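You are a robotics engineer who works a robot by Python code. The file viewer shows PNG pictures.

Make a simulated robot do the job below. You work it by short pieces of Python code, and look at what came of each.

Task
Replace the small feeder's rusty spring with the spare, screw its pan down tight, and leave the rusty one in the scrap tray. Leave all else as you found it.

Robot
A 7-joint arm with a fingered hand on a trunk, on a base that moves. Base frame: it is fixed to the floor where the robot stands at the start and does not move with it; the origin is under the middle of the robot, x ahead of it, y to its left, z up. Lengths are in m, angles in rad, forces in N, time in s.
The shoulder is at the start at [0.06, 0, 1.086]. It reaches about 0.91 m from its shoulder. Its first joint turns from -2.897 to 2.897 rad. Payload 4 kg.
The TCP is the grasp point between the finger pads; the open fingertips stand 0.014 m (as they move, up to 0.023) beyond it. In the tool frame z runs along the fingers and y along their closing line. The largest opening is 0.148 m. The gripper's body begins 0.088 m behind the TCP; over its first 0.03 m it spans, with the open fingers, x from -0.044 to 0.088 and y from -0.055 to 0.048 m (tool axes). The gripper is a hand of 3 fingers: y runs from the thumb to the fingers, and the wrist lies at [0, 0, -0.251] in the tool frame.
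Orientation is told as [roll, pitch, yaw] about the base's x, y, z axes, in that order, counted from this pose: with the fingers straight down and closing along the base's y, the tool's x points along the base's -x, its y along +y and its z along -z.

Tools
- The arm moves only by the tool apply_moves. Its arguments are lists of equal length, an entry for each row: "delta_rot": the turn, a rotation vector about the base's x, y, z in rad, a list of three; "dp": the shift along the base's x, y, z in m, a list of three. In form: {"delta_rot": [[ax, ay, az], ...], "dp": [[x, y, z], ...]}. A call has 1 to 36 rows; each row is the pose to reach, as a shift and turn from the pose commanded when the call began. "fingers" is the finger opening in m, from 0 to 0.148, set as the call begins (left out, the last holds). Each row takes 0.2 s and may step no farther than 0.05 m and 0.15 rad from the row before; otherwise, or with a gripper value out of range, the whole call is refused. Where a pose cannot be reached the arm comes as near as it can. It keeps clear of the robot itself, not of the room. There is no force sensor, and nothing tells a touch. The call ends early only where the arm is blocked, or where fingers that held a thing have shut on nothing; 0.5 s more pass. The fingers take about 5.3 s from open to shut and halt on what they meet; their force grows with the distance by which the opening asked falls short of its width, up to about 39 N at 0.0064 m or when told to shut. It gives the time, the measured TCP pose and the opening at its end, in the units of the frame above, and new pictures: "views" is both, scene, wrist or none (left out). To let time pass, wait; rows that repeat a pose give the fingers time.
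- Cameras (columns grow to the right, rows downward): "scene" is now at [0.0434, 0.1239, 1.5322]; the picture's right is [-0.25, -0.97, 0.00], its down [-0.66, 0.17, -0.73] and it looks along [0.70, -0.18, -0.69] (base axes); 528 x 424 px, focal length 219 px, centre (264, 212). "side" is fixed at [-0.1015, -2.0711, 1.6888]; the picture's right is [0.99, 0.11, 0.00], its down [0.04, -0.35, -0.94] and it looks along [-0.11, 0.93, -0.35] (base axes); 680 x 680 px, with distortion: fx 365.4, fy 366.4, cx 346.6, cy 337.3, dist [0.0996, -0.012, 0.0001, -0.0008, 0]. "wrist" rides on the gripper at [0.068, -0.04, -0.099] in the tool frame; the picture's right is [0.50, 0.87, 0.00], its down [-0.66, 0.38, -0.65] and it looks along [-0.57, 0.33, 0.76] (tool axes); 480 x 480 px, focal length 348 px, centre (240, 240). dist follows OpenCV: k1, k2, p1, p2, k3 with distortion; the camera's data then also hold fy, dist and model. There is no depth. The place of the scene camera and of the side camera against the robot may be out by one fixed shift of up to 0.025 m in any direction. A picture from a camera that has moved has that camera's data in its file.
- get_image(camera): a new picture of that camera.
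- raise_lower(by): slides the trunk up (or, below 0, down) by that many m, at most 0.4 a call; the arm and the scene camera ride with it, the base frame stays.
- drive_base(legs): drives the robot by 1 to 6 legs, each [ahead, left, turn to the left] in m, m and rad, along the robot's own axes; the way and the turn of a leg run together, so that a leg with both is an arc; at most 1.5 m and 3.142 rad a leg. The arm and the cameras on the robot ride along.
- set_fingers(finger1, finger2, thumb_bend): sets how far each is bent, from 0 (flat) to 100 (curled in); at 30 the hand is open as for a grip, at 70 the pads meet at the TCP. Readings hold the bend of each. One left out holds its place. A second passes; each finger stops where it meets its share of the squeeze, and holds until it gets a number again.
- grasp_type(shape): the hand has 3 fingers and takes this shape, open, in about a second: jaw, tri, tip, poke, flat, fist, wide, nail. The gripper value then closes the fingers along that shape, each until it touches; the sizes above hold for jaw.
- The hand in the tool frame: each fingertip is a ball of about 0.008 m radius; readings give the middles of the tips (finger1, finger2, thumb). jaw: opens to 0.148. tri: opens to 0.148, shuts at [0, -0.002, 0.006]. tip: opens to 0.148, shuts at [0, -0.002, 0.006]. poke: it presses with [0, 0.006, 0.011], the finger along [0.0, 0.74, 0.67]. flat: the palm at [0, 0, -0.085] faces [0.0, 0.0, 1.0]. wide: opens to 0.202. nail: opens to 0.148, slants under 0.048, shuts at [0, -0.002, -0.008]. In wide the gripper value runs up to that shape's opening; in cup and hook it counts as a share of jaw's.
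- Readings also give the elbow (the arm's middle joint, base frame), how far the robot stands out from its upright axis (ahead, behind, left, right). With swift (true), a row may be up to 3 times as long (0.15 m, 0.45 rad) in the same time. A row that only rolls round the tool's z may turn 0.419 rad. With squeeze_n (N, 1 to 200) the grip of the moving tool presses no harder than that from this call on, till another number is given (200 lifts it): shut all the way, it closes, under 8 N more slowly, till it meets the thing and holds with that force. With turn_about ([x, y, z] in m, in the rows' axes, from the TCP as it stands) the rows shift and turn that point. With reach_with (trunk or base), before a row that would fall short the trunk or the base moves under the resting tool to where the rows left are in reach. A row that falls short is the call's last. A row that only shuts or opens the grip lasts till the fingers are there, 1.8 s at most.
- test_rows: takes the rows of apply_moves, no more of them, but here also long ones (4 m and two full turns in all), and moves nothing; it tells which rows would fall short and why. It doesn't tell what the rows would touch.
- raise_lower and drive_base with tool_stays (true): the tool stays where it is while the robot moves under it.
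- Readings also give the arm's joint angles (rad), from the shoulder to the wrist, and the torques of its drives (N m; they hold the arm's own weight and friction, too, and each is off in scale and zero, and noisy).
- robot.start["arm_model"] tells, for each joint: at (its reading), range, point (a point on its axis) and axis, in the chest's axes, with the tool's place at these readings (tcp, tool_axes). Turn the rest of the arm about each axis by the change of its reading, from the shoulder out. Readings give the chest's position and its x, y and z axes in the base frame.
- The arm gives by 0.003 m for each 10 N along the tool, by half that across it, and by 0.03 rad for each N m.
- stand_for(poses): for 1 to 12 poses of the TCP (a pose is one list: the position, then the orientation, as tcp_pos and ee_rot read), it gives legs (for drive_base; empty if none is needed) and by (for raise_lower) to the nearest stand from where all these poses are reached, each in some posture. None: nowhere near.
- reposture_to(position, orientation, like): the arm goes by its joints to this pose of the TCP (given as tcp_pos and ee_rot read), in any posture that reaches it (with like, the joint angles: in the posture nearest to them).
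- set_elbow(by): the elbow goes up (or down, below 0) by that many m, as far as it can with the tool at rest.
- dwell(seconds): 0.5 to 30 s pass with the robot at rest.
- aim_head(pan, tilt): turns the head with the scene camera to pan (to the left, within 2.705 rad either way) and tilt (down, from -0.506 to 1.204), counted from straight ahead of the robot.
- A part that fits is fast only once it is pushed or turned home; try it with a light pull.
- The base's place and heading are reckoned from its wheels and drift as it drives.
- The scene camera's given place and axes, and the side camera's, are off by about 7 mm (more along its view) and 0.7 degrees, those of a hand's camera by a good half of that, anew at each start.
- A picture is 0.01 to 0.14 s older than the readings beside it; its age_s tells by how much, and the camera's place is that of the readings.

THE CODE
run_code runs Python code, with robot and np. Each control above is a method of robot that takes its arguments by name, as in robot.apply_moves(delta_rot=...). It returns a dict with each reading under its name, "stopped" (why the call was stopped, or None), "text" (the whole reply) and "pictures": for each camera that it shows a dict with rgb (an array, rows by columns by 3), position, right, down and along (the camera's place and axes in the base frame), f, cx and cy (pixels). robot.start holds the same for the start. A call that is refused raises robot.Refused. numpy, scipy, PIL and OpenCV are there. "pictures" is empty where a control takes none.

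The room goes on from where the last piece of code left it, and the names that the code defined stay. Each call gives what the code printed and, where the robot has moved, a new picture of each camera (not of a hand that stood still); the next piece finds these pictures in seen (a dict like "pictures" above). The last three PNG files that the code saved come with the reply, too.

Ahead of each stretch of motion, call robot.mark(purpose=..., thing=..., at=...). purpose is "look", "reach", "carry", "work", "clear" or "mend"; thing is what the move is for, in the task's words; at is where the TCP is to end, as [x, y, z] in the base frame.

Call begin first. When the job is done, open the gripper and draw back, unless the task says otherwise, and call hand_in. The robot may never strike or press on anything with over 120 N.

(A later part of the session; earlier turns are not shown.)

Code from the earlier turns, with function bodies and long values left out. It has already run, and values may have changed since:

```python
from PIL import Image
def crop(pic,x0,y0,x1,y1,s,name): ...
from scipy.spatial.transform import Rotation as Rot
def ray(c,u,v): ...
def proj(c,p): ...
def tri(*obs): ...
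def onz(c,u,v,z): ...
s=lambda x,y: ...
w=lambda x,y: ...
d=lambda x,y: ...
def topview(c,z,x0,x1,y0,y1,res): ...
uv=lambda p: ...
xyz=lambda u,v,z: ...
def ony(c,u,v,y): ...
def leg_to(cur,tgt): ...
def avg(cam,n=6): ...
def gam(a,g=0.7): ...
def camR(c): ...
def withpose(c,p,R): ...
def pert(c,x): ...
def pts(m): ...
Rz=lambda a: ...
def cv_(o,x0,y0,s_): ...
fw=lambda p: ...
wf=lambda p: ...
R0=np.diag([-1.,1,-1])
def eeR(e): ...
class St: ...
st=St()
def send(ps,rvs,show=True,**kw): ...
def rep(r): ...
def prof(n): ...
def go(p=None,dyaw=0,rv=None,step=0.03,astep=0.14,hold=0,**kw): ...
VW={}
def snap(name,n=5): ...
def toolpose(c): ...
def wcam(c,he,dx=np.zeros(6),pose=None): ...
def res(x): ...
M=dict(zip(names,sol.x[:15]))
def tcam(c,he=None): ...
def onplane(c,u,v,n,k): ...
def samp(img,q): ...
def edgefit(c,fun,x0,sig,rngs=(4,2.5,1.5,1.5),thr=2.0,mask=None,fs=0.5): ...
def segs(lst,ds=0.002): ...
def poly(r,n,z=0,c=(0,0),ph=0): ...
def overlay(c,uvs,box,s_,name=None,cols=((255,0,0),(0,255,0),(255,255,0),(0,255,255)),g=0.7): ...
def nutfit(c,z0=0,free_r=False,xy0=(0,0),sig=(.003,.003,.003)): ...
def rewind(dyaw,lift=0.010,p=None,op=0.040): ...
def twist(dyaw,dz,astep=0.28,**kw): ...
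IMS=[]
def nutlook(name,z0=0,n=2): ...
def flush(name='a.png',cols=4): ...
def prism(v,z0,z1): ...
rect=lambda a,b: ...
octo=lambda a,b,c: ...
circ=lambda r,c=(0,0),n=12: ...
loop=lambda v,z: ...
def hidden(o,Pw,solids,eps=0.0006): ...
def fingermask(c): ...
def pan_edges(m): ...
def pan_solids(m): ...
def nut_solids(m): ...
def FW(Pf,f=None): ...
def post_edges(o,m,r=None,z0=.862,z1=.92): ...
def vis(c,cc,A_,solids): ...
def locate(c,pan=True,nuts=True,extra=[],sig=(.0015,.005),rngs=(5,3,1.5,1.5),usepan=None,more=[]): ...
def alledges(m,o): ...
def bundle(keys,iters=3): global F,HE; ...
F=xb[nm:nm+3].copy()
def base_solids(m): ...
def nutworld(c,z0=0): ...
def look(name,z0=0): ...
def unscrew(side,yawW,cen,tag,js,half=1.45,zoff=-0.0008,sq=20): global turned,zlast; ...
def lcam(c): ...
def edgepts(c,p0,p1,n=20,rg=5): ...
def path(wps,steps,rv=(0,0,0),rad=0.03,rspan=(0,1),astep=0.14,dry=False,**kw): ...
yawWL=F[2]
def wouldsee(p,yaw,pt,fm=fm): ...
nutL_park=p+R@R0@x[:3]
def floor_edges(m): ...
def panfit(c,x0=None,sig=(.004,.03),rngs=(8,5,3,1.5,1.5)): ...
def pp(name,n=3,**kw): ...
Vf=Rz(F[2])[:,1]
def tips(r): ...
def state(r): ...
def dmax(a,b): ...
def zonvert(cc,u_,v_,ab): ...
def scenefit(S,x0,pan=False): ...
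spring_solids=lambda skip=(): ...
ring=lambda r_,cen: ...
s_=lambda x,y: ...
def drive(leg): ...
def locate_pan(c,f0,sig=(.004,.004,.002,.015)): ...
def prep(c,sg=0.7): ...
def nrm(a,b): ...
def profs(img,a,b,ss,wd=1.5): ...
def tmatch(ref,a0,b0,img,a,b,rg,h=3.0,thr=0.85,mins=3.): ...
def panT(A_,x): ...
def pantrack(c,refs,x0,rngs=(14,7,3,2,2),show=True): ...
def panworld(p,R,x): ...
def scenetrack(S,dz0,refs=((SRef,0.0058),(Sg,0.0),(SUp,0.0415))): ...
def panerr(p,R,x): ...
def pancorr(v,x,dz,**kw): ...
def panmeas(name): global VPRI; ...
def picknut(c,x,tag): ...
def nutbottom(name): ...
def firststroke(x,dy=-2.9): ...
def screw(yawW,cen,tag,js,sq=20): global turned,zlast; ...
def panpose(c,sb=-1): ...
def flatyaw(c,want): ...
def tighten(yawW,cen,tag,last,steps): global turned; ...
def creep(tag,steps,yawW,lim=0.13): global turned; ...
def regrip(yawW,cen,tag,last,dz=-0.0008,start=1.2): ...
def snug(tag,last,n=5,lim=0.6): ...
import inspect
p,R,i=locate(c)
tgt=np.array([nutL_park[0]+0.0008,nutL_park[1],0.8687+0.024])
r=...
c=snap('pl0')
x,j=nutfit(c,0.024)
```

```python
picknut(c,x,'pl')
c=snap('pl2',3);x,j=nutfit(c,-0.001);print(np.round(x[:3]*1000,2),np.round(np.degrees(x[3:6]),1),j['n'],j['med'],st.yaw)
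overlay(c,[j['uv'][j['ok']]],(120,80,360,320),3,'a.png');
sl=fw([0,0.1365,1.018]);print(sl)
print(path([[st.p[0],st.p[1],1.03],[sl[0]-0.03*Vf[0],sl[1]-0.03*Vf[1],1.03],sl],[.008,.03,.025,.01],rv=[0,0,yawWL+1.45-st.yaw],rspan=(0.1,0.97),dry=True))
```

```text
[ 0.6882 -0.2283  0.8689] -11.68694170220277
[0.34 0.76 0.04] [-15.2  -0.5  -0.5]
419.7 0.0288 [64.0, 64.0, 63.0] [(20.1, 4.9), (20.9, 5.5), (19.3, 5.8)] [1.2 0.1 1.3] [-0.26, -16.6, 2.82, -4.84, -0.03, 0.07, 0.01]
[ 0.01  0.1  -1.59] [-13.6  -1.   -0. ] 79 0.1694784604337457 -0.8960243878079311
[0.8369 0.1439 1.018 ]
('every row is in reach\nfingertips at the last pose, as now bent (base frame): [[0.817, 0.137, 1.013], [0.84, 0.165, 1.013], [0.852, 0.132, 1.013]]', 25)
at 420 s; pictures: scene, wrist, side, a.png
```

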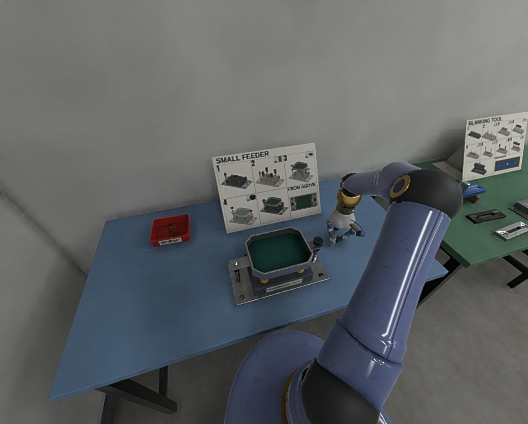

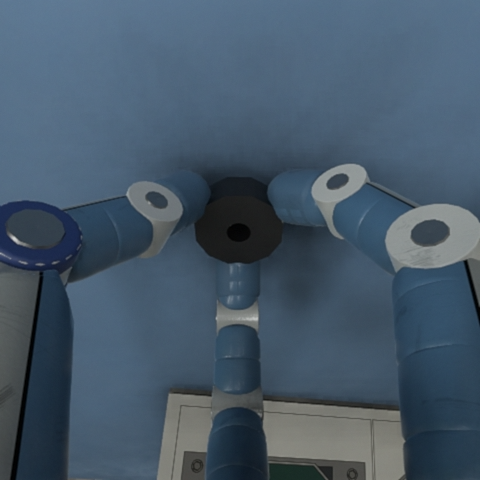

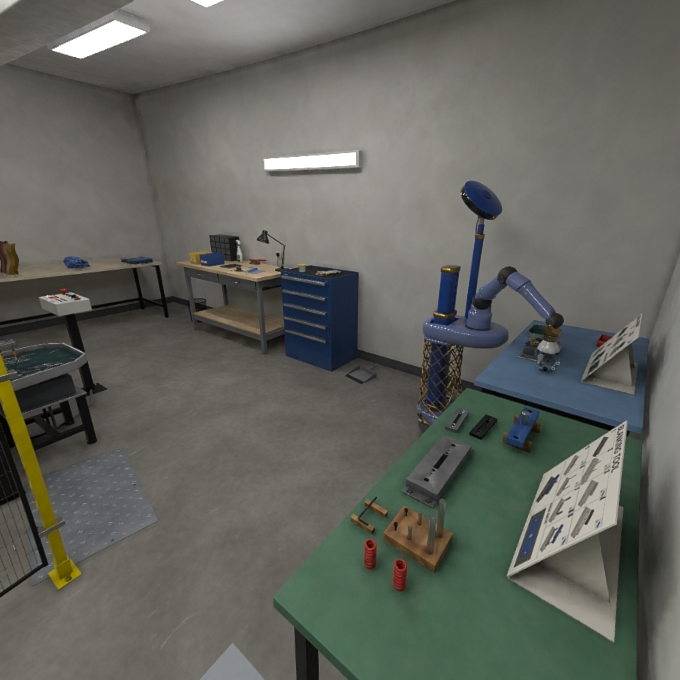

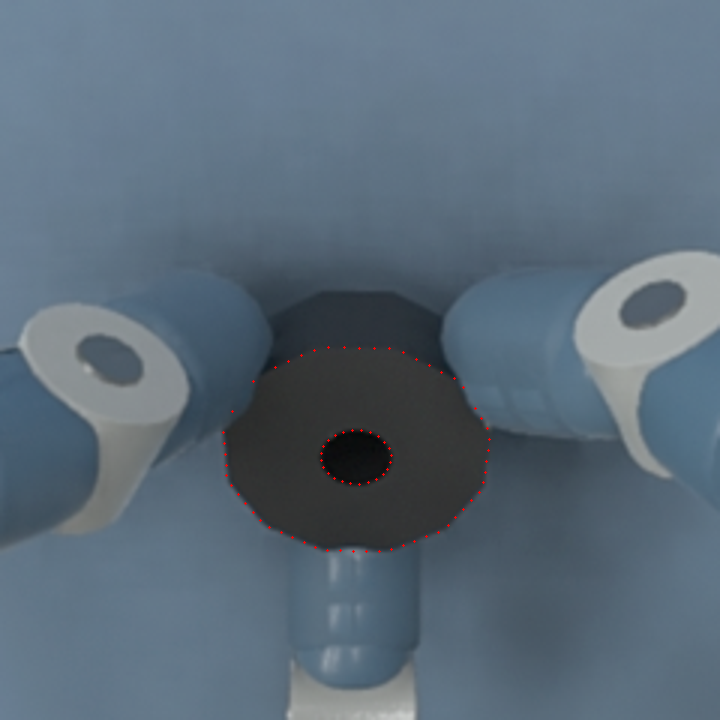

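```python
robot.mark(purpose='carry',thing='second thumb nut of the pan',at=[float(sl[0]),float(sl[1]),0.977])
r=path([[st.p[0],st.p[1],1.03],[sl[0]-0.03*Vf[0],sl[1]-0.03*Vf[1],1.03],sl],[.008,.03,.025,.01],rv=[0,0,yawWL+1.45-st.yaw],rspan=(0.1,0.97),rad=[0.05,0.03],show=False);state(r);print(r['stopped'],r['joint angles'])
c=snap('ol0',6);x,j=nutfit(c,-.0015);print(np.round(x[:3]*1000,2),np.round(np.degrees(x[3:6]),1),j['n'],j['med'])
p,R,i=locate(c,nuts=False,extra=[prism(circ(.019,(0,.1365)),1.0,1.022),prism(circ(.018,(0,-.1365)),.955,.975)],sig=(.004,.005),rngs=(9,5,3,1.5,1.5))
print(np.round((p-st.p)*1000,1),np.round(np.degrees(c['dx'][3:]),2),i['n'],i['med'])
tipuv=proj(lcam(c),np.array([fw([0,.1365,.968])]));print(tipuv)
overlay(c,[i['uv'][i['ok']],j['uv'][j['ok']],tipuv],(0,0,480,400),2.2,'a.png',g=0.6);
overlay(c,[tipuv],(190,80,290,180),8,'b.png',g=0.6);
```

```text
425.3 0.0282 [63.0, 64.0, 63.0] [(20.1, 4.9), (20.0, 5.7), (19.3, 5.8)] [-0.2  0.9  0.1] [-0.32, -7.06, 2.87, -5.11, -0.04, 0.11, 0.02]
None [0.731, 0.375, 1.208, 1.969, -0.4, 1.072, -2.372]
[ 0.49  0.19 -1.36] [-16.3  -0.6  -1.1] 79 0.16201934672919066
[ 2.2 -2.   0.1] [-0.06 -0.29 -0.47] 248 0.20051962863926662
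[[244.4333 164.3911]]
at 425 s; pictures: scene, wrist, side, a.png, b.png
```

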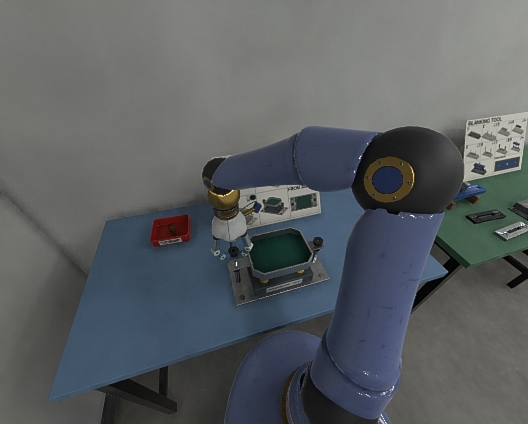

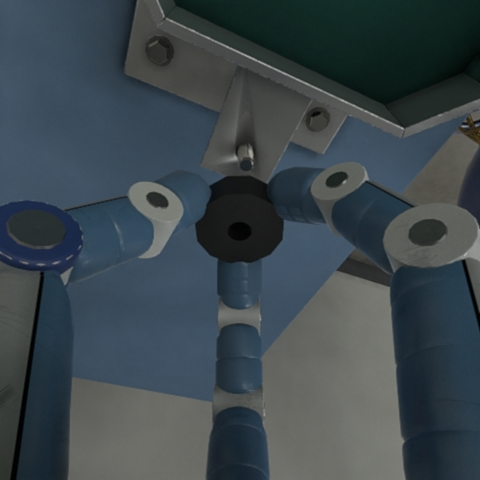

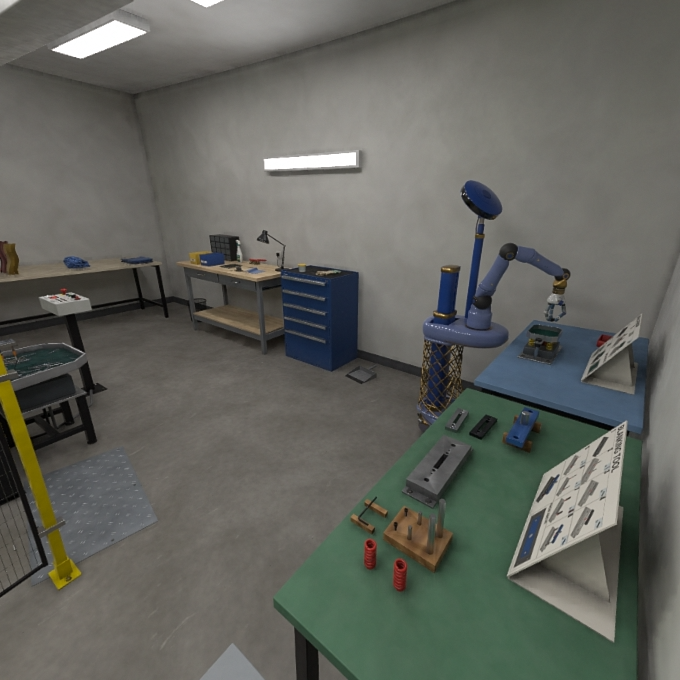

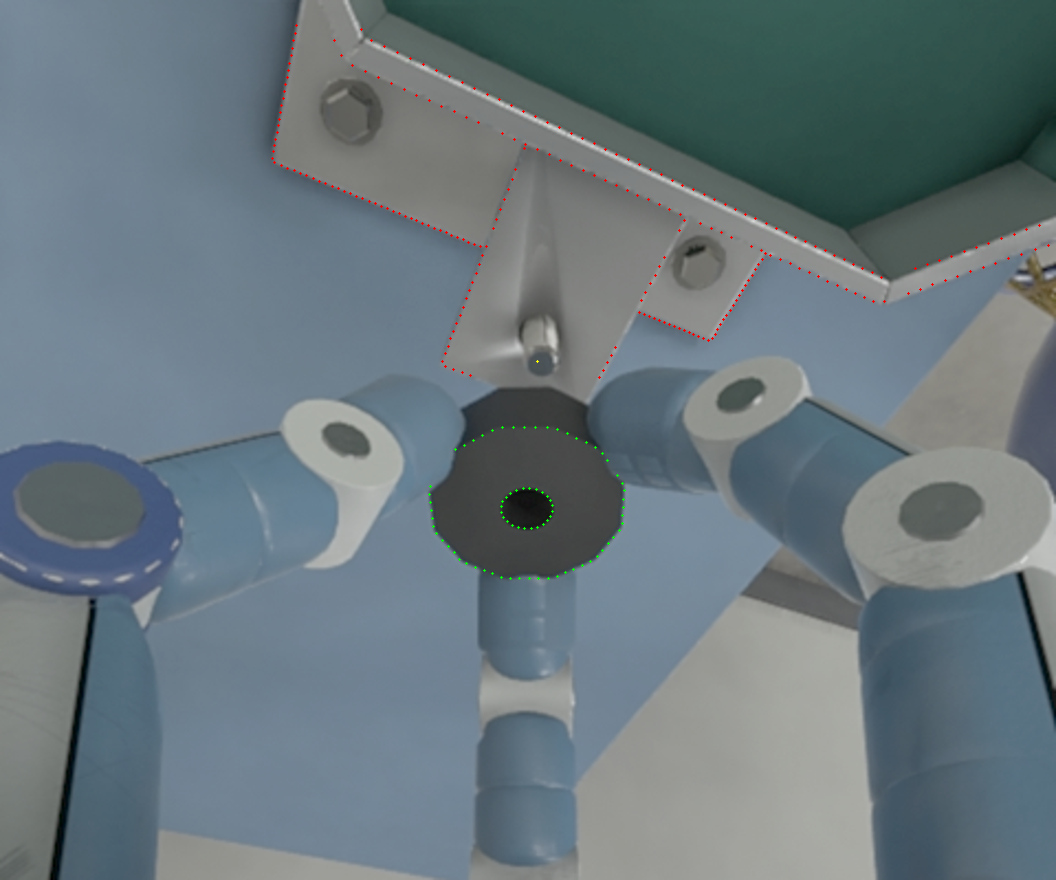

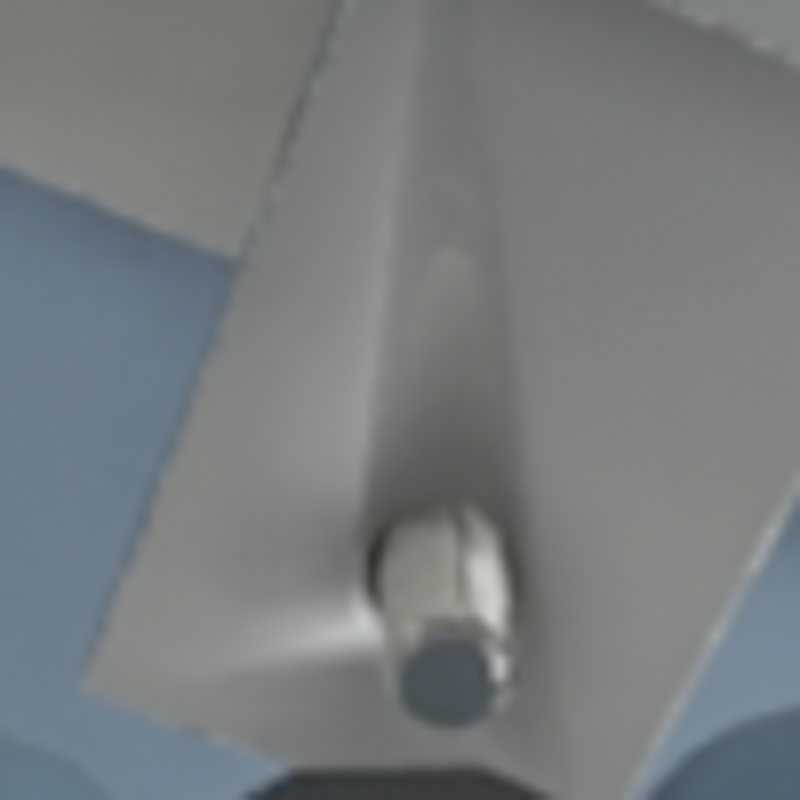

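```python
stud=onz(lcam(c),245.9,165.25,0.968);print(wf(stud))
b=p+R@R0@(x[:3]+[0,0,.018]);print(wf(b))
r=go(st.p+(stud+[0,0,0.003]-b),step=0.009,show=False)
b=nutbottom('ol1');flush(cols=1)
```

```text
[-0.0008  0.1366  0.968 ]
[0.0028 0.1355 1.0015]
ol1 tool [ 0.26  0.12 -1.35] [14.9 -0.6 -0.8] bottom-stud [-0.78 -0.19  6.48] arm [ 1.3 -2.   3.6] 143 0.21 tau [0.23, -8.51, 3.22, -4.69, 0.02, -0.01, -0.05]
at 427 s; pictures: scene, wrist, side, a.png
```

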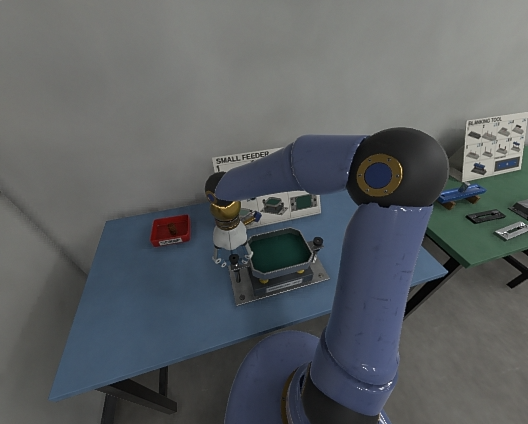

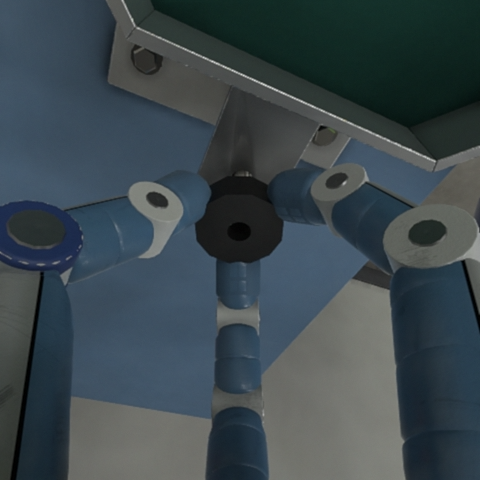

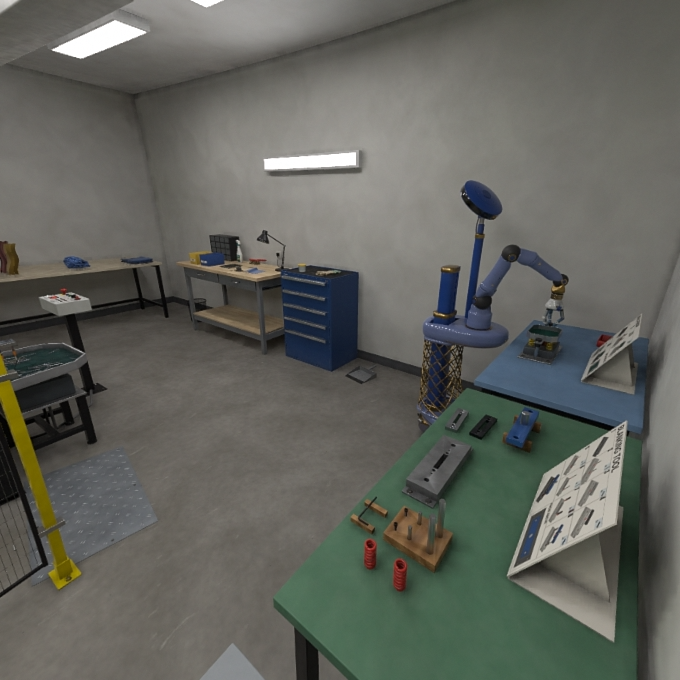

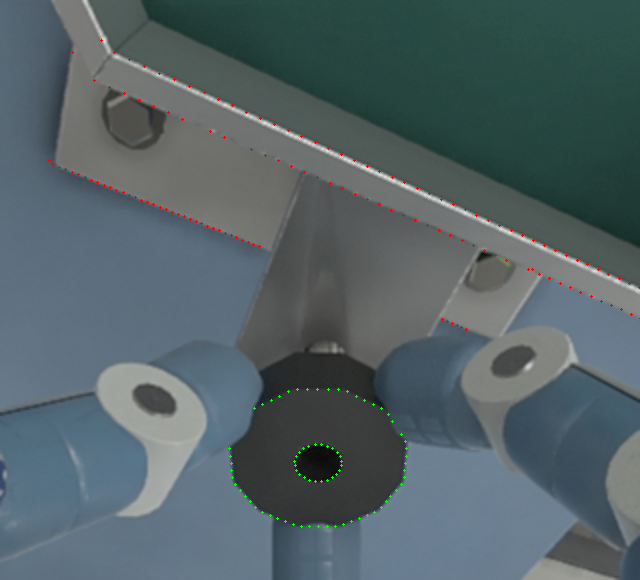

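```python
_toolpose0=toolpose
OFF=VW['ol0']['dx'].copy();print(np.round(OFF[:3]*1000,2),np.round(np.degrees(OFF[3:]),2))
OFFP=OFF[:3]*[1,1,0];OFFR=np.array([0,0,OFF[5]*0.7])
def toolpose(c):
    p,R=_toolpose0(c);return p+OFFP,Rot.from_rotvec(OFFR).as_matrix()@R
c=VW['ol1'];x=c['nut']
p,R,i=locate(c,nuts=False,extra=[prism(circ(.019,(0,.1365)),.970,.992)],sig=(.002,.005),rngs=(8,5,3,1.5,1.5))
b=p+R@R0@(x[:3]+[0,0,.018]);print('bottom-stud',np.round(Rz(-F[2])@(b-stud)*1000,2),'arm',np.round((p-st.p)*1000,1),np.round(np.degrees(c['dx'][3:]),2),i['n'],i['med'])
overlay(c,[i['uv'][i['ok']],proj(lcam(c),np.array([stud+[0,0,-0.0125]+0.004*np.array([np.cos(t),np.sin(t),0]) for t in np.linspace(0,6.28,16)]))],(80,0,400,290),3,'a.png');
```

```text
[ 2.33 -2.49  0.08] [-0.06 -0.29 -0.47]
bottom-stud [1.48 1.07 2.07] arm [ 3.8 -2.1 -0.8] [ 0.26 -0.22 -0.08] 192 0.26968877225247256
at 427 s; pictures: a.png
```

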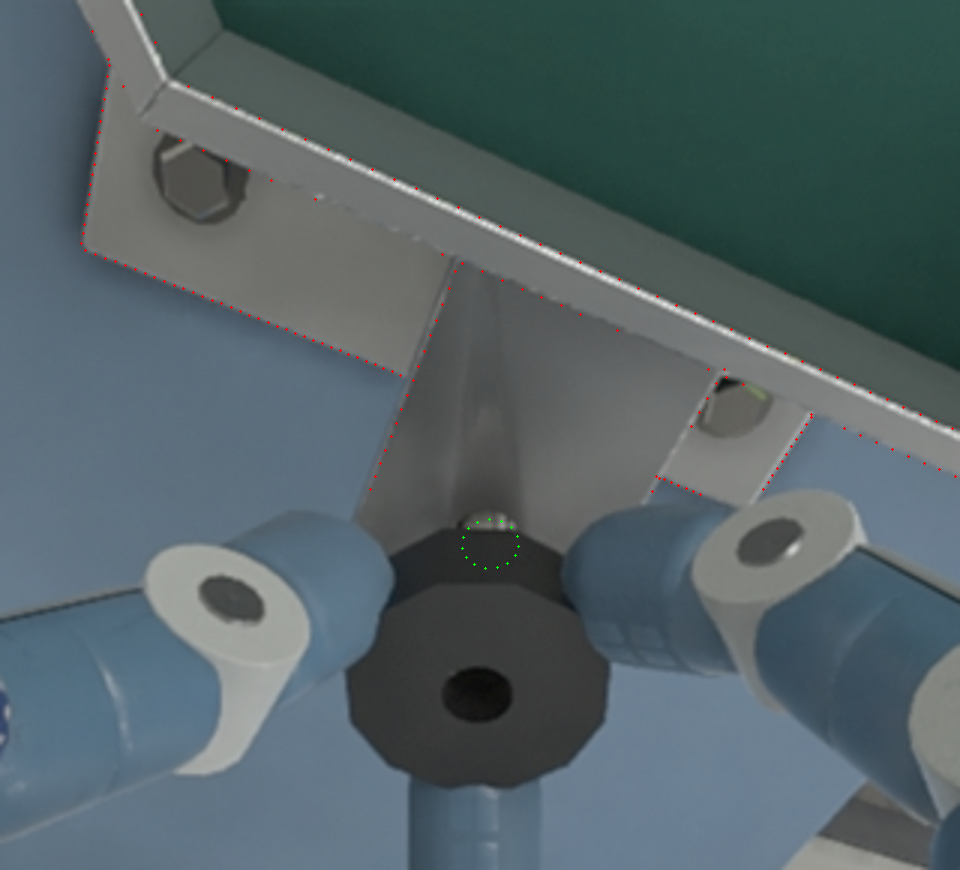

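```python
for k in ('ol0','ol1'):
    c=VW[k];print(k,np.round((np.array(c['r']['tcp_pos'])-c['cp'])*1000,1),np.round(np.degrees(Rot.from_matrix(eeR(c['r']['ee_rot'])@c['cR'].T).as_rotvec()),2))
print(M)
```

```text
ol0 [-0.2  0.9  0.1] [0.06 0.17 0.07]
ol1 [ 0.9  1.1 -0.9] [0.15 0.1  0.07]
{'pa': np.float64(0.07997473972359265), 'pb': np.float64(0.16027901594229582), 'pz': np.float64(0.8574084519987902), 'ra': np.float64(0.07450746104626106), 'rb': np.float64(0.09446228630914898), 'c': np.float64(0.02517789038110505), 'rz': np.float64(0.9822303014530707), 'nb': np.float64(0.13665103486659966), 'nz': np.float64(0.9734523926038529), 'ea': np.float64(0.01765289330288057), 'eb': np.float64(0.1521088984317126), 'ez': np.float64(0.9559226250917339), 'ba': 0.07, 'bb': 0.1, 'bz': 0.896, 'wt': np.float64(0.0042719501179107975), 'fz': 0.9505, 'pr': np.float64(0.007934182378278637), 'fl': 0.957}
at 427 s; pictures: none, as the robot has not moved
```

```python
def nutbottom(name):
    c=snap(name,4);x,j=nutfit(c,-.0015);zt=st.p[2]+.002
    p,R,i=locate(c,nuts=False,extra=[prism(circ(.019,(0,.1365)),zt-.02,zt+.002)],sig=(.002,.004),rngs=(8,5,3,1.5,1.5));c['nut']=x;b=p+R@R0@(x[:3]+[0,0,.018])
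    print(name,'tool',np.round(x[:3]*1000,2),np.round(np.degrees(x[3:6]),1),'bottom-stud',np.round(Rz(-F[2])@(b-stud)*1000,2),'arm',np.round((p-st.p)*1000,1),'read',np.round((np.array(st.r['tcp_pos'])-st.p)*1000,1),i['n'],round(i['med'],2),'tau',st.r['joint torques'])
    IMS.append(overlay(c,[i['uv'][i['ok']],j['uv'][j['ok']]],(80,0,400,290),2));return b
d=Rz(F[2])@np.array([-0.0011,-0.0008,0]);p0=st.p.copy()
r=send([p0+d,p0+d+[0,0,-.001],p0+d+[0,0,-.003],p0+d+[0,0,-.005]],[[0,0,0]]*4,show=False)
b=nutbottom('ol2')
if VW['ol2']['nut'][2]>-0.0022 and b[2]<0.9662:
    r=go(st.p+[0,0,0.9606-b[2]],step=0.0025,show=False);b=nutbottom('ol3')
flush(cols=2)
```

```text
ol2 tool [ 0.18  0.1  -1.31] [-14.8  -0.5  -0.8] bottom-stud [ 0.56 -0.45 -2.75] arm [ 3.5 -2.9 -0.6] read [ 0.5  0.1 -1.3] 183 0.31 tau [-0.39, -8.0, 3.22, -4.55, 0.1, -0.11, 0.0]
ol3 tool [ 0.09  0.28 -1.26] [15.8  0.  -0.1] bottom-stud [ 0.58 -0.85 -7.22] arm [ 3.4 -3.4 -0.4] read [ 0.2 -0.4  0.7] 156 0.21 tau [-0.13, -8.88, 3.79, -5.04, 0.19, -0.34, -0.02]
at 428 s; pictures: scene, wrist, side, a.png
```

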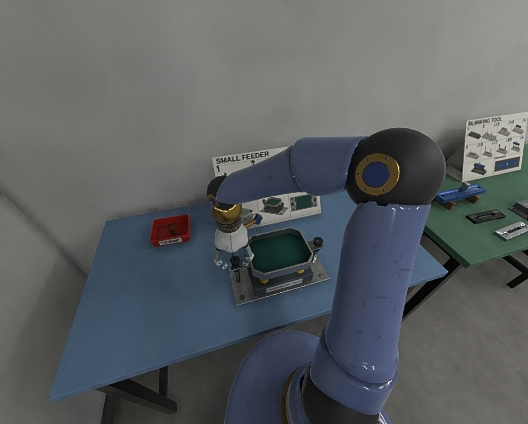

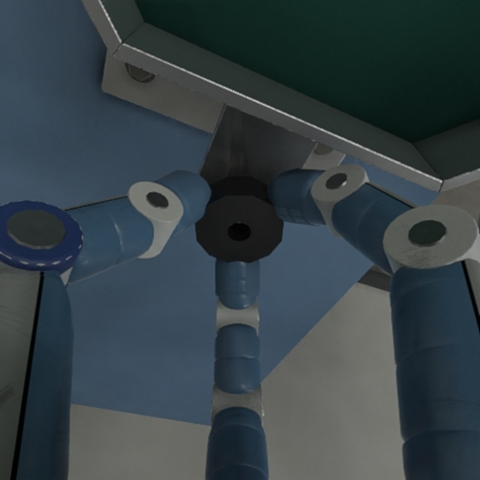

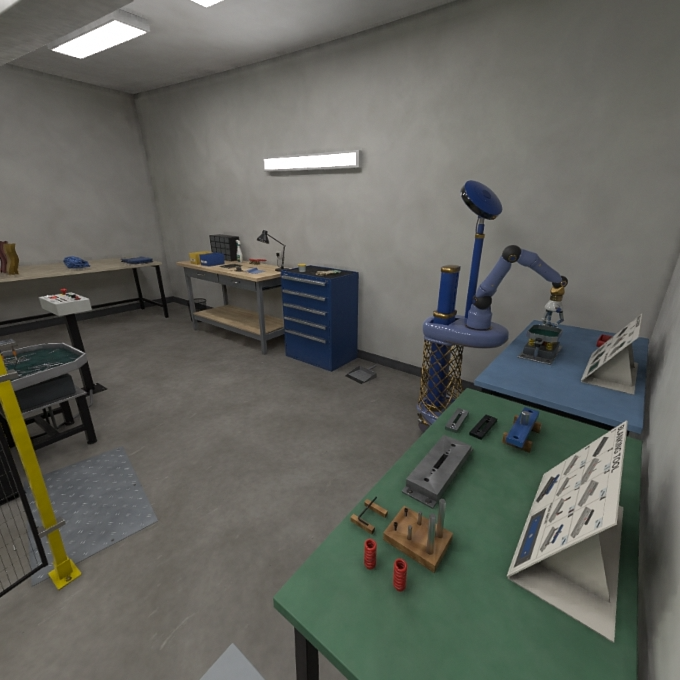

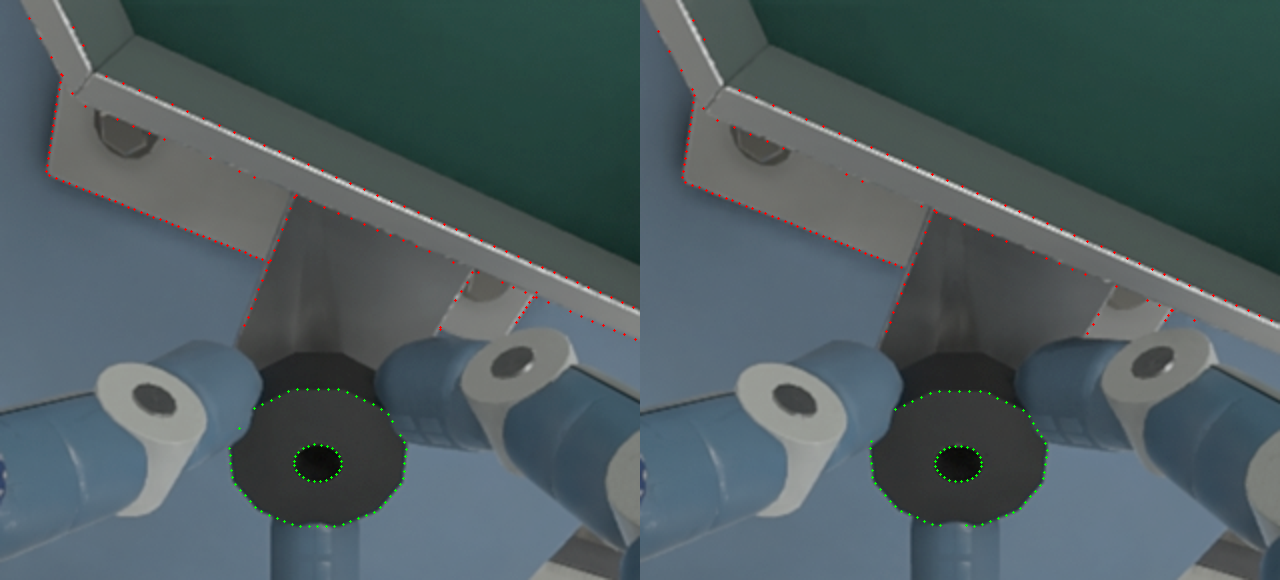

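```python
x=VW['ol3']['nut'];cen=st.p+st.R@R0@[x[0],x[1],0]
robot.mark(purpose='work',thing='second thumb nut: screw the pan down',at=[float(cen[0]),float(cen[1]),float(M['nz'])])
r,offv=firststroke(x);state(r);turned=2.9
w_=look('Ls1');zlast=w_[2];print(st.p,cen,zlast,np.round((np.array(r['tcp_pos'])-st.p)*1000,1));c=VW['Ls1']
flush(cols=1);overlay(c,[c['li']['uv'][c['li']['ok']]],(0,0,480,480),2,'b.png');
```

```text
t 432.8 tcp [0.8325, 0.1483, 0.9764] err mm [-0.   1.6  0.1] rot err [ 0.003  0.002 -0.002] open 0.0276 bend [64.0, 63.0, 63.0]  
   q [0.171, 0.244, 0.506, 2.051, -0.148, 0.883, 0.297] tau [-0.49, -9.18, 0.93, -3.27, 0.28, 0.77, 0.06] trunk 0.069
432.8 0.0276 [64.0, 63.0, 63.0] [(19.6, 5.9), (20.8, 4.8), (19.6, 5.3)] [-0.   1.6  0.1] [-0.49, -9.18, 0.93, -3.27, 0.28, 0.77, 0.06]
Ls1 nut rise 6.03 xy [ -1.1 137.4] ang 20.1 tool [ 0.49  0.31 -2.46] [-14.6  -0.4   0. ] arm err [ 3.4 -1.9  0.7] op 0.0276 tau [-0.49, -9.18, 0.93, -3.27, 0.28, 0.77, 0.06]
[0.8325 0.1467 0.9763] [0.8328 0.1467 0.9779] 0.9794780827215172 [-0.   1.6  0.1]
at 433 s; pictures: scene, wrist, side, a.png, b.png
```

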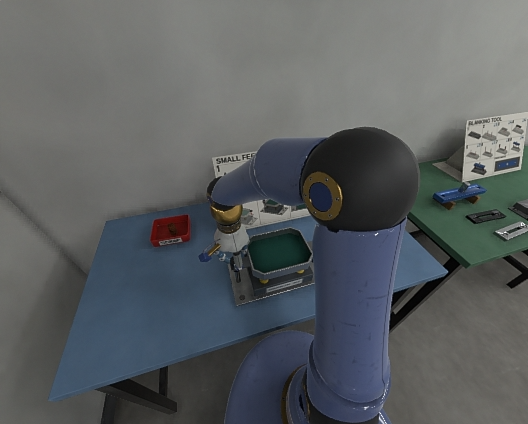

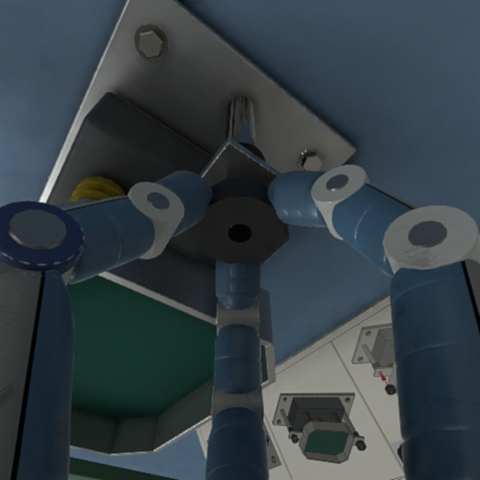

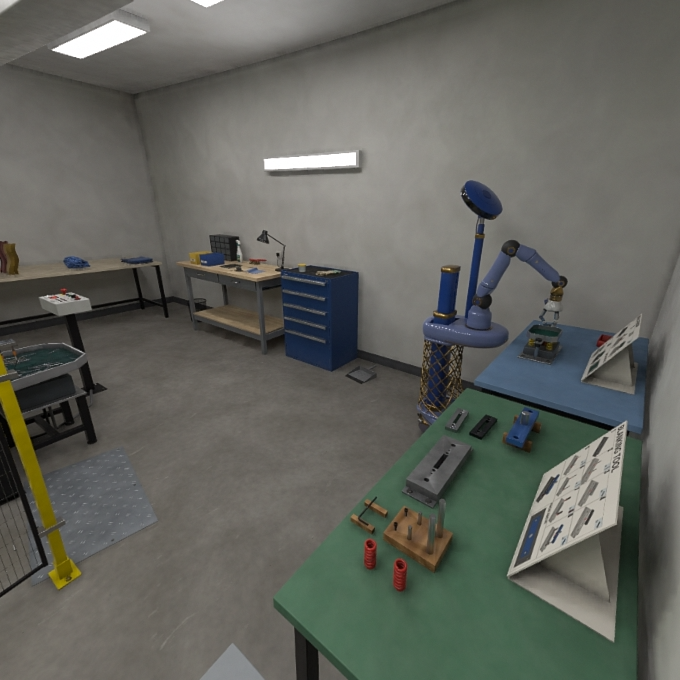

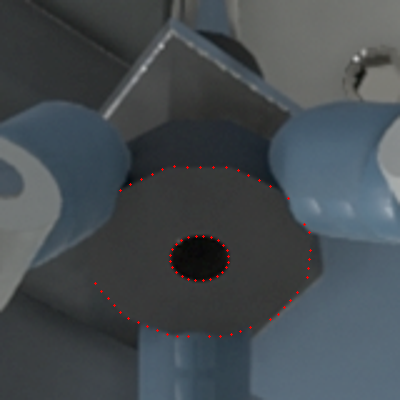

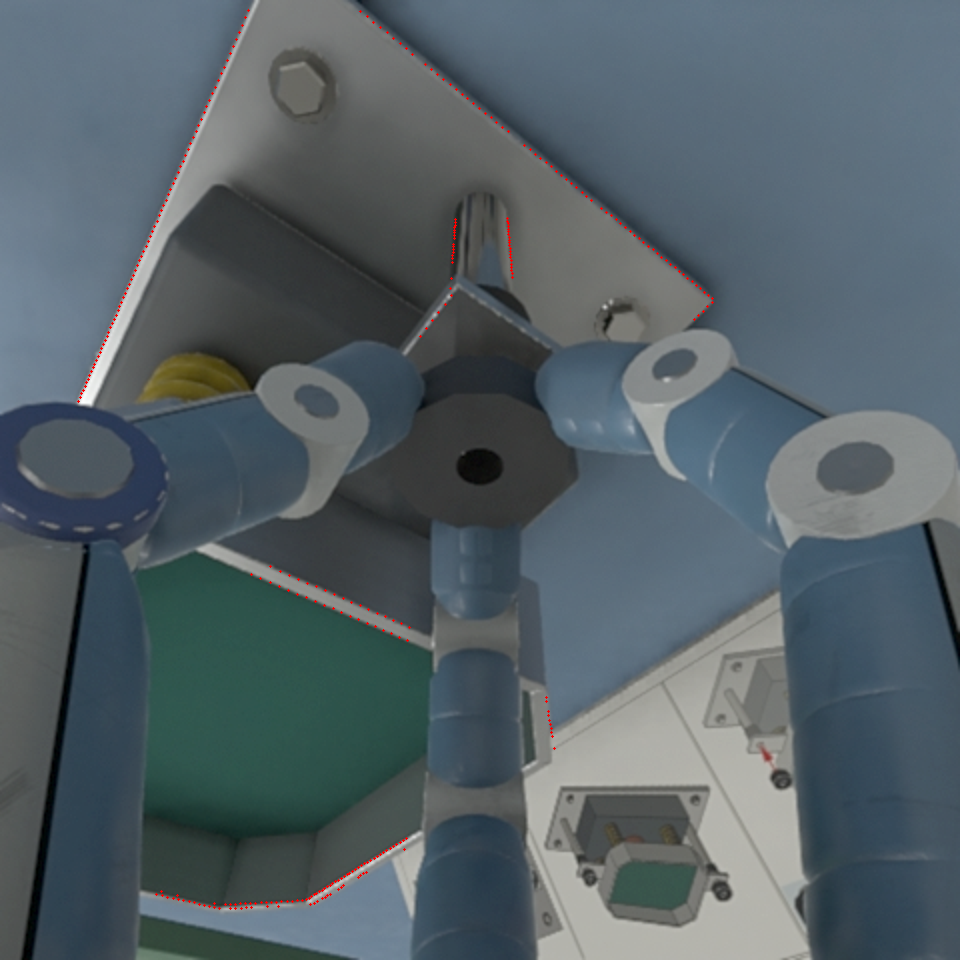

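```python
zlast=0.9786
OFFP=np.array([0.003,-0.0027,0]);OFFR=np.array([0,0,-0.006])
screw(yawWL,cen,'L',[2,3]);flush()
for k in ('Lr2','Ls2','Lr3','Ls3'):
    if k in VW: c=VW[k];print(k,'top by reading %.2f'%((c['r']['tcp_pos'][2]-c['nut'][2]-M['nz'])*1000),'by cmd %.2f'%((c['cp'][2]-c['nut'][2]-M['nz'])*1000),c['nj']['n'],round(c['nj']['med'],2),c['r']['t'])
```

```text
Lr2 nut rise 4.79 xy [ -0.3 135.7] ang 20.3 tool [ 1.04 -1.54 -0.98] [ 1.6 -0.1 -0.1] arm err [ 2.8 -1.6 -0.5] op 0.0396 tau [-0.31, -8.24, 2.45, -4.82, -0.06, 0.06, 0.01]
Ls2 nut rise 4.72 xy [ -0.7 137. ] ang 3.4 tool [ 1.3  -1.29 -2.02] [ 1.9 -0.2 -0.2] arm err [ 4.3 -3.8 -0.5] op 0.0287 tau [-2.14, -10.27, 2.51, -4.17, 1.01, 0.5, 0.06]
   turns 0.92
Lr3 nut rise 4.36 xy [ -0.2 135.6] ang 3.2 tool [ 0.39 -1.55  0.42] [18.7 -0.2 -0. ] arm err [ 2.5 -2.3  0.8] op 0.0408 tau [-0.27, -7.5, 2.36, -4.82, -0.13, 0.09, -0.01]
Ls3 nut rise 4.44 xy [ -1.  137.1] ang 17.6 tool [ 0.47 -0.63 -1.29] [-12.5  -0.4  -0. ] arm err [ 3.9 -2.5  0.4] op 0.0277 tau [-1.07, -9.9, 1.37, -4.63, 0.45, 0.41, 0.04]
   turns 1.38
Lr2 top by reading 4.02 by cmd 5.32 82 0.15 436.8
Ls2 top by reading 6.27 by cmd 5.19 73 0.17 440.9
Lr3 top by reading 3.53 by cmd 3.51 79 0.16 444.9
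Ls3 top by reading 4.54 by cmd 4.04 65 0.14 448.9
at 449 s; pictures: scene, wrist, side, a.png
```

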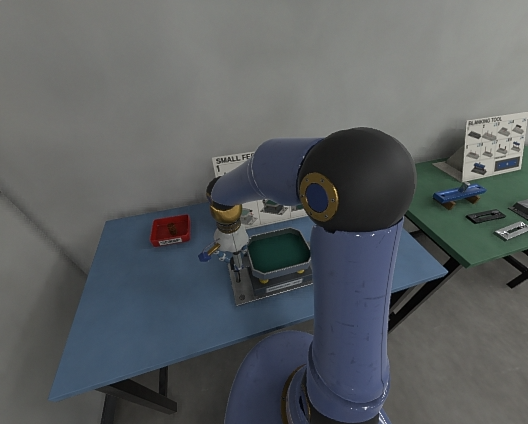

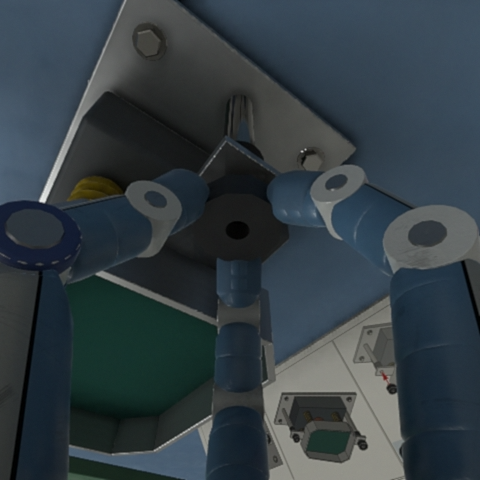

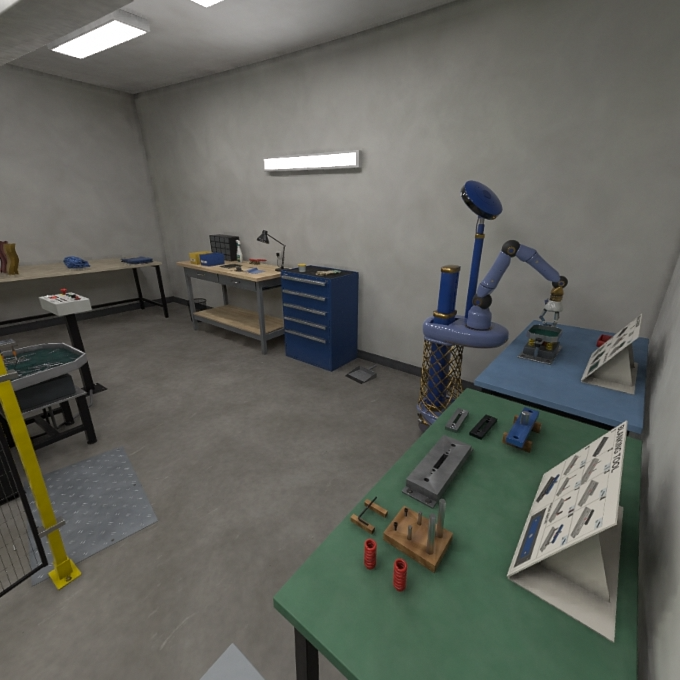

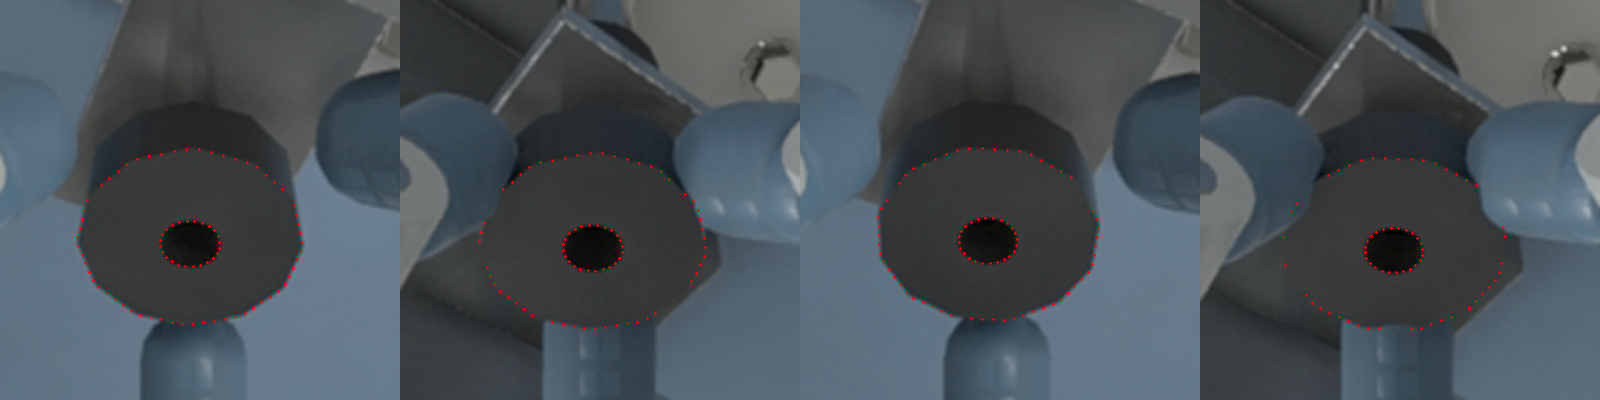

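```python
d=VW['Lr3']['cR']@R0@np.array([0.0007,-0.0015,0])*0.7;print(d);cen=cen+d
screw(yawWL,cen,'L',[4,5,6]);flush(cols=3)
def tops(ks):
  for k in ks:
    if k in VW: c=VW[k];print(k,'top by reading %.2f'%((c['r']['tcp_pos'][2]-c['nut'][2]-M['nz'])*1000),'by cmd %.2f'%((c['cp'][2]-c['nut'][2]-M['nz'])*1000),c['nj']['n'],round(c['nj']['med'],2),c['r']['t'])
tops([f'L{a}{j}' for j in (4,5,6) for a in 'rs'])
```

```text
[ 0.0005 -0.001  -0.    ]
Lr4 nut rise 3.75 xy [ -0.3 135.6] ang 18.8 tool [ 0.45 -0.07  0.95] [ 2.9 -0.1 -0.2] arm err [ 3.1 -2.1  1.1] op 0.0404 tau [-0.61, -7.63, 2.26, -4.76, -0.14, -0.03, 0.01]
Ls4 nut rise 3.95 xy [ -0.8 137.1] ang 29.2 tool [ 0.23 -0.36 -0.76] [ 6.1  0.3 -0.2] arm err [ 3.4 -1.2  0.7] op 0.0286 tau [-0.75, -9.52, 1.81, -5.47, 0.4, -0.26, -0.03]
   turns 1.85
Lr5 nut rise 3.06 xy [ -0.3 135.6] ang 29.5 tool [ 0.32 -0.45  0.07] [22.2 -0.2 -0.2] arm err [ 2.7 -1.9 -0. ] op 0.0389 tau [-0.14, -7.98, 1.62, -4.46, -0.29, 0.05, -0.02]
Ls5 nut rise 3.34 xy [ -0.9 137. ] ang 14.1 tool [-0.05 -0.88 -0.99] [-8.6 -0.6 -0.1] arm err [ 3.8 -1.3  0.4] op 0.0276 tau [0.14, -11.16, 0.81, -6.33, -0.17, 0.01, 0.01]
   turns 2.31
Lr6 nut rise 2.55 xy [ -0.3 135.6] ang 14.8 tool [0.45 0.39 0.56] [ 7.  -0.2 -0.3] arm err [ 3.4 -2.3  0.6] op 0.0402 tau [0.07, -8.36, 1.41, -4.96, -0.27, 0.19, 0.0]
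Ls6 nut rise 2.90 xy [ -0.9 137.3] ang 27.0 tool [ 0.51 -0.05 -1.3 ] [ 8.3 -0.  -0.1] arm err [ 3.  -1.2  0.2] op 0.0282 tau [0.04, -10.18, 1.18, -5.44, 0.0, -0.37, -0.01]
   turns 2.77
Lr4 top by reading 3.40 by cmd 2.69 81 0.18 452.7
Ls4 top by reading 3.31 by cmd 3.23 73 0.21 456.6
Lr5 top by reading 3.68 by cmd 3.08 80 0.14 460.8
Ls5 top by reading 3.74 by cmd 2.96 68 0.16 465.8
Lr6 top by reading 2.29 by cmd 1.98 80 0.16 470.3
Ls6 top by reading 2.75 by cmd 2.66 66 0.16 474.3
at 474 s; pictures: scene, wrist, side, a.png
```

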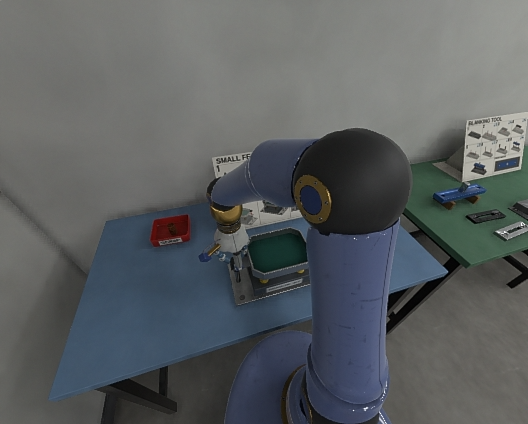

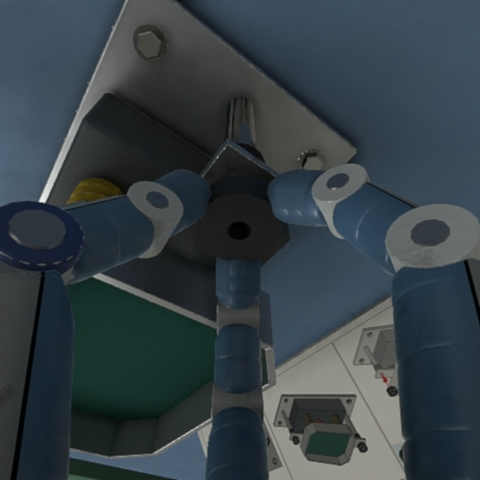

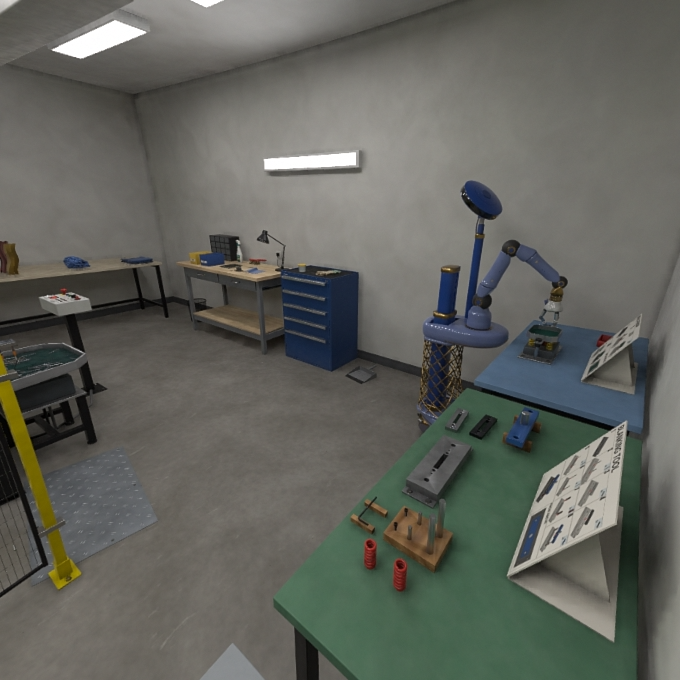

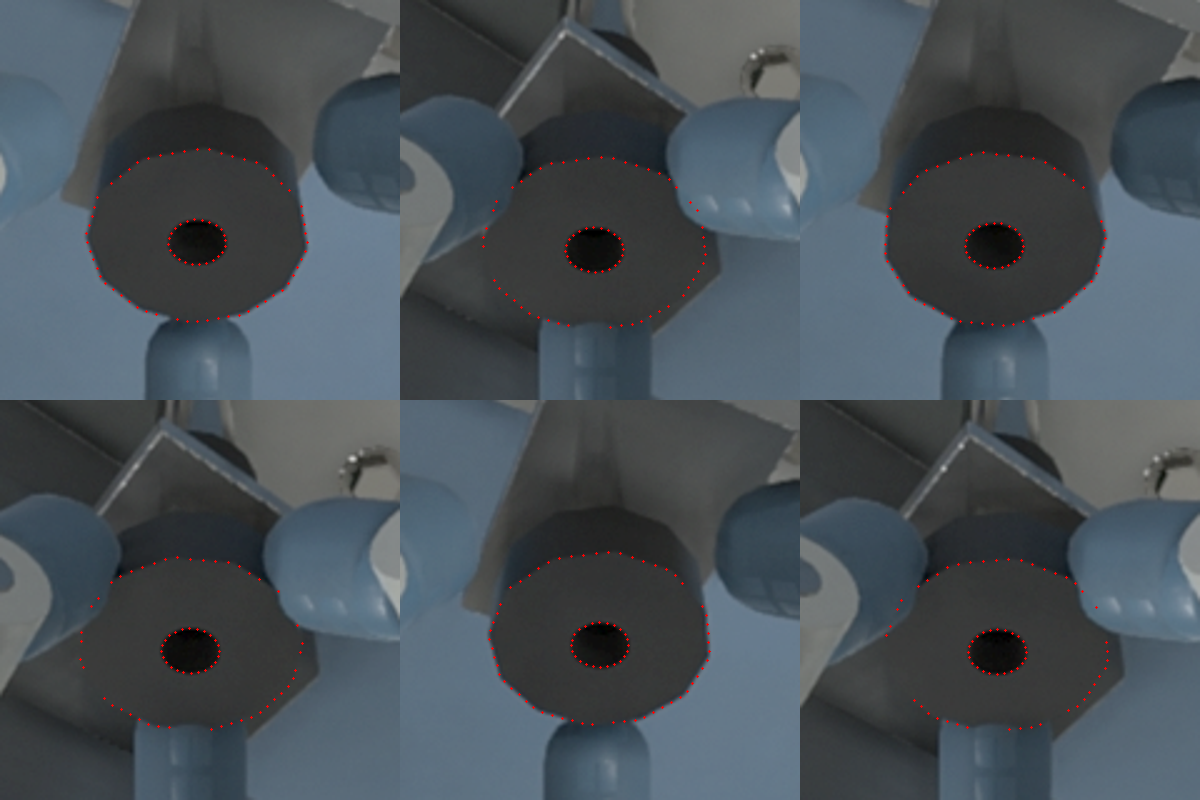

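```python
screw(yawWL,cen,'L',[7,8]);flush(cols=4)
tops([f'L{a}{j}' for j in (7,8) for a in 'rs']);state(st.r);print(st.r['joint angles'])
```

```text
Lr7 nut rise 1.78 xy [ -0.3 135.7] ang 26.2 tool [ 0.6   0.66 -0.53] [-4.3 -0.  -0.6] arm err [ 3.8 -2.3 -0.8] op 0.0399 tau [-0.08, -8.85, 1.29, -4.65, -0.35, 0.01, -0.02]
Ls7 nut rise 2.06 xy [ -0.7 137. ] ang 12.8 tool [ 0.31 -0.59 -1.82] [-7.7 -0.1 -0.1] arm err [ 3.6 -1.5 -0.7] op 0.0278 tau [-0.09, -11.43, 0.32, -7.11, -0.19, -0.79, 0.0]
   turns 3.23
Lr8 nut rise 1.13 xy [ -0.3 135.8] ang 13.2 tool [0.32 0.37 0.16] [-21.4  -0.2  -0.4] arm err [ 3.4 -2.2  0. ] op 0.0402 tau [0.16, -8.99, 0.83, -4.73, -0.4, 0.16, -0.06]
Ls8 nut rise 0.73 xy [  0.3 136.5] ang 26.0 tool [-0.25  0.23 -0.52] [ 9.7 -0.5 -0.4] arm err [ 3.7 -1.7  0.1] op 0.0276 tau [0.22, -10.15, 0.89, -5.69, -0.07, 0.11, 0.01]
   turns 3.69
Lr7 top by reading 1.28 by cmd 2.63 81 0.16 478.3
Ls7 top by reading 3.07 by cmd 2.74 70 0.17 482.3
Lr8 top by reading 1.89 by cmd 1.09 81 0.18 486.3
Ls8 top by reading 0.07 by cmd 0.60 68 0.19 490.3
490.3 0.0276 [64.0, 63.0, 63.0] [(21.6, 5.3), (20.5, 6.9), (20.4, 5.4)] [-1.6  1.9 -0.5] [0.22, -10.15, 0.89, -5.69, -0.07, 0.11, 0.01]
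[0.016, 0.234, 0.335, 2.053, -0.105, 0.869, 0.251]
at 490 s; pictures: scene, wrist, side, a.png
```

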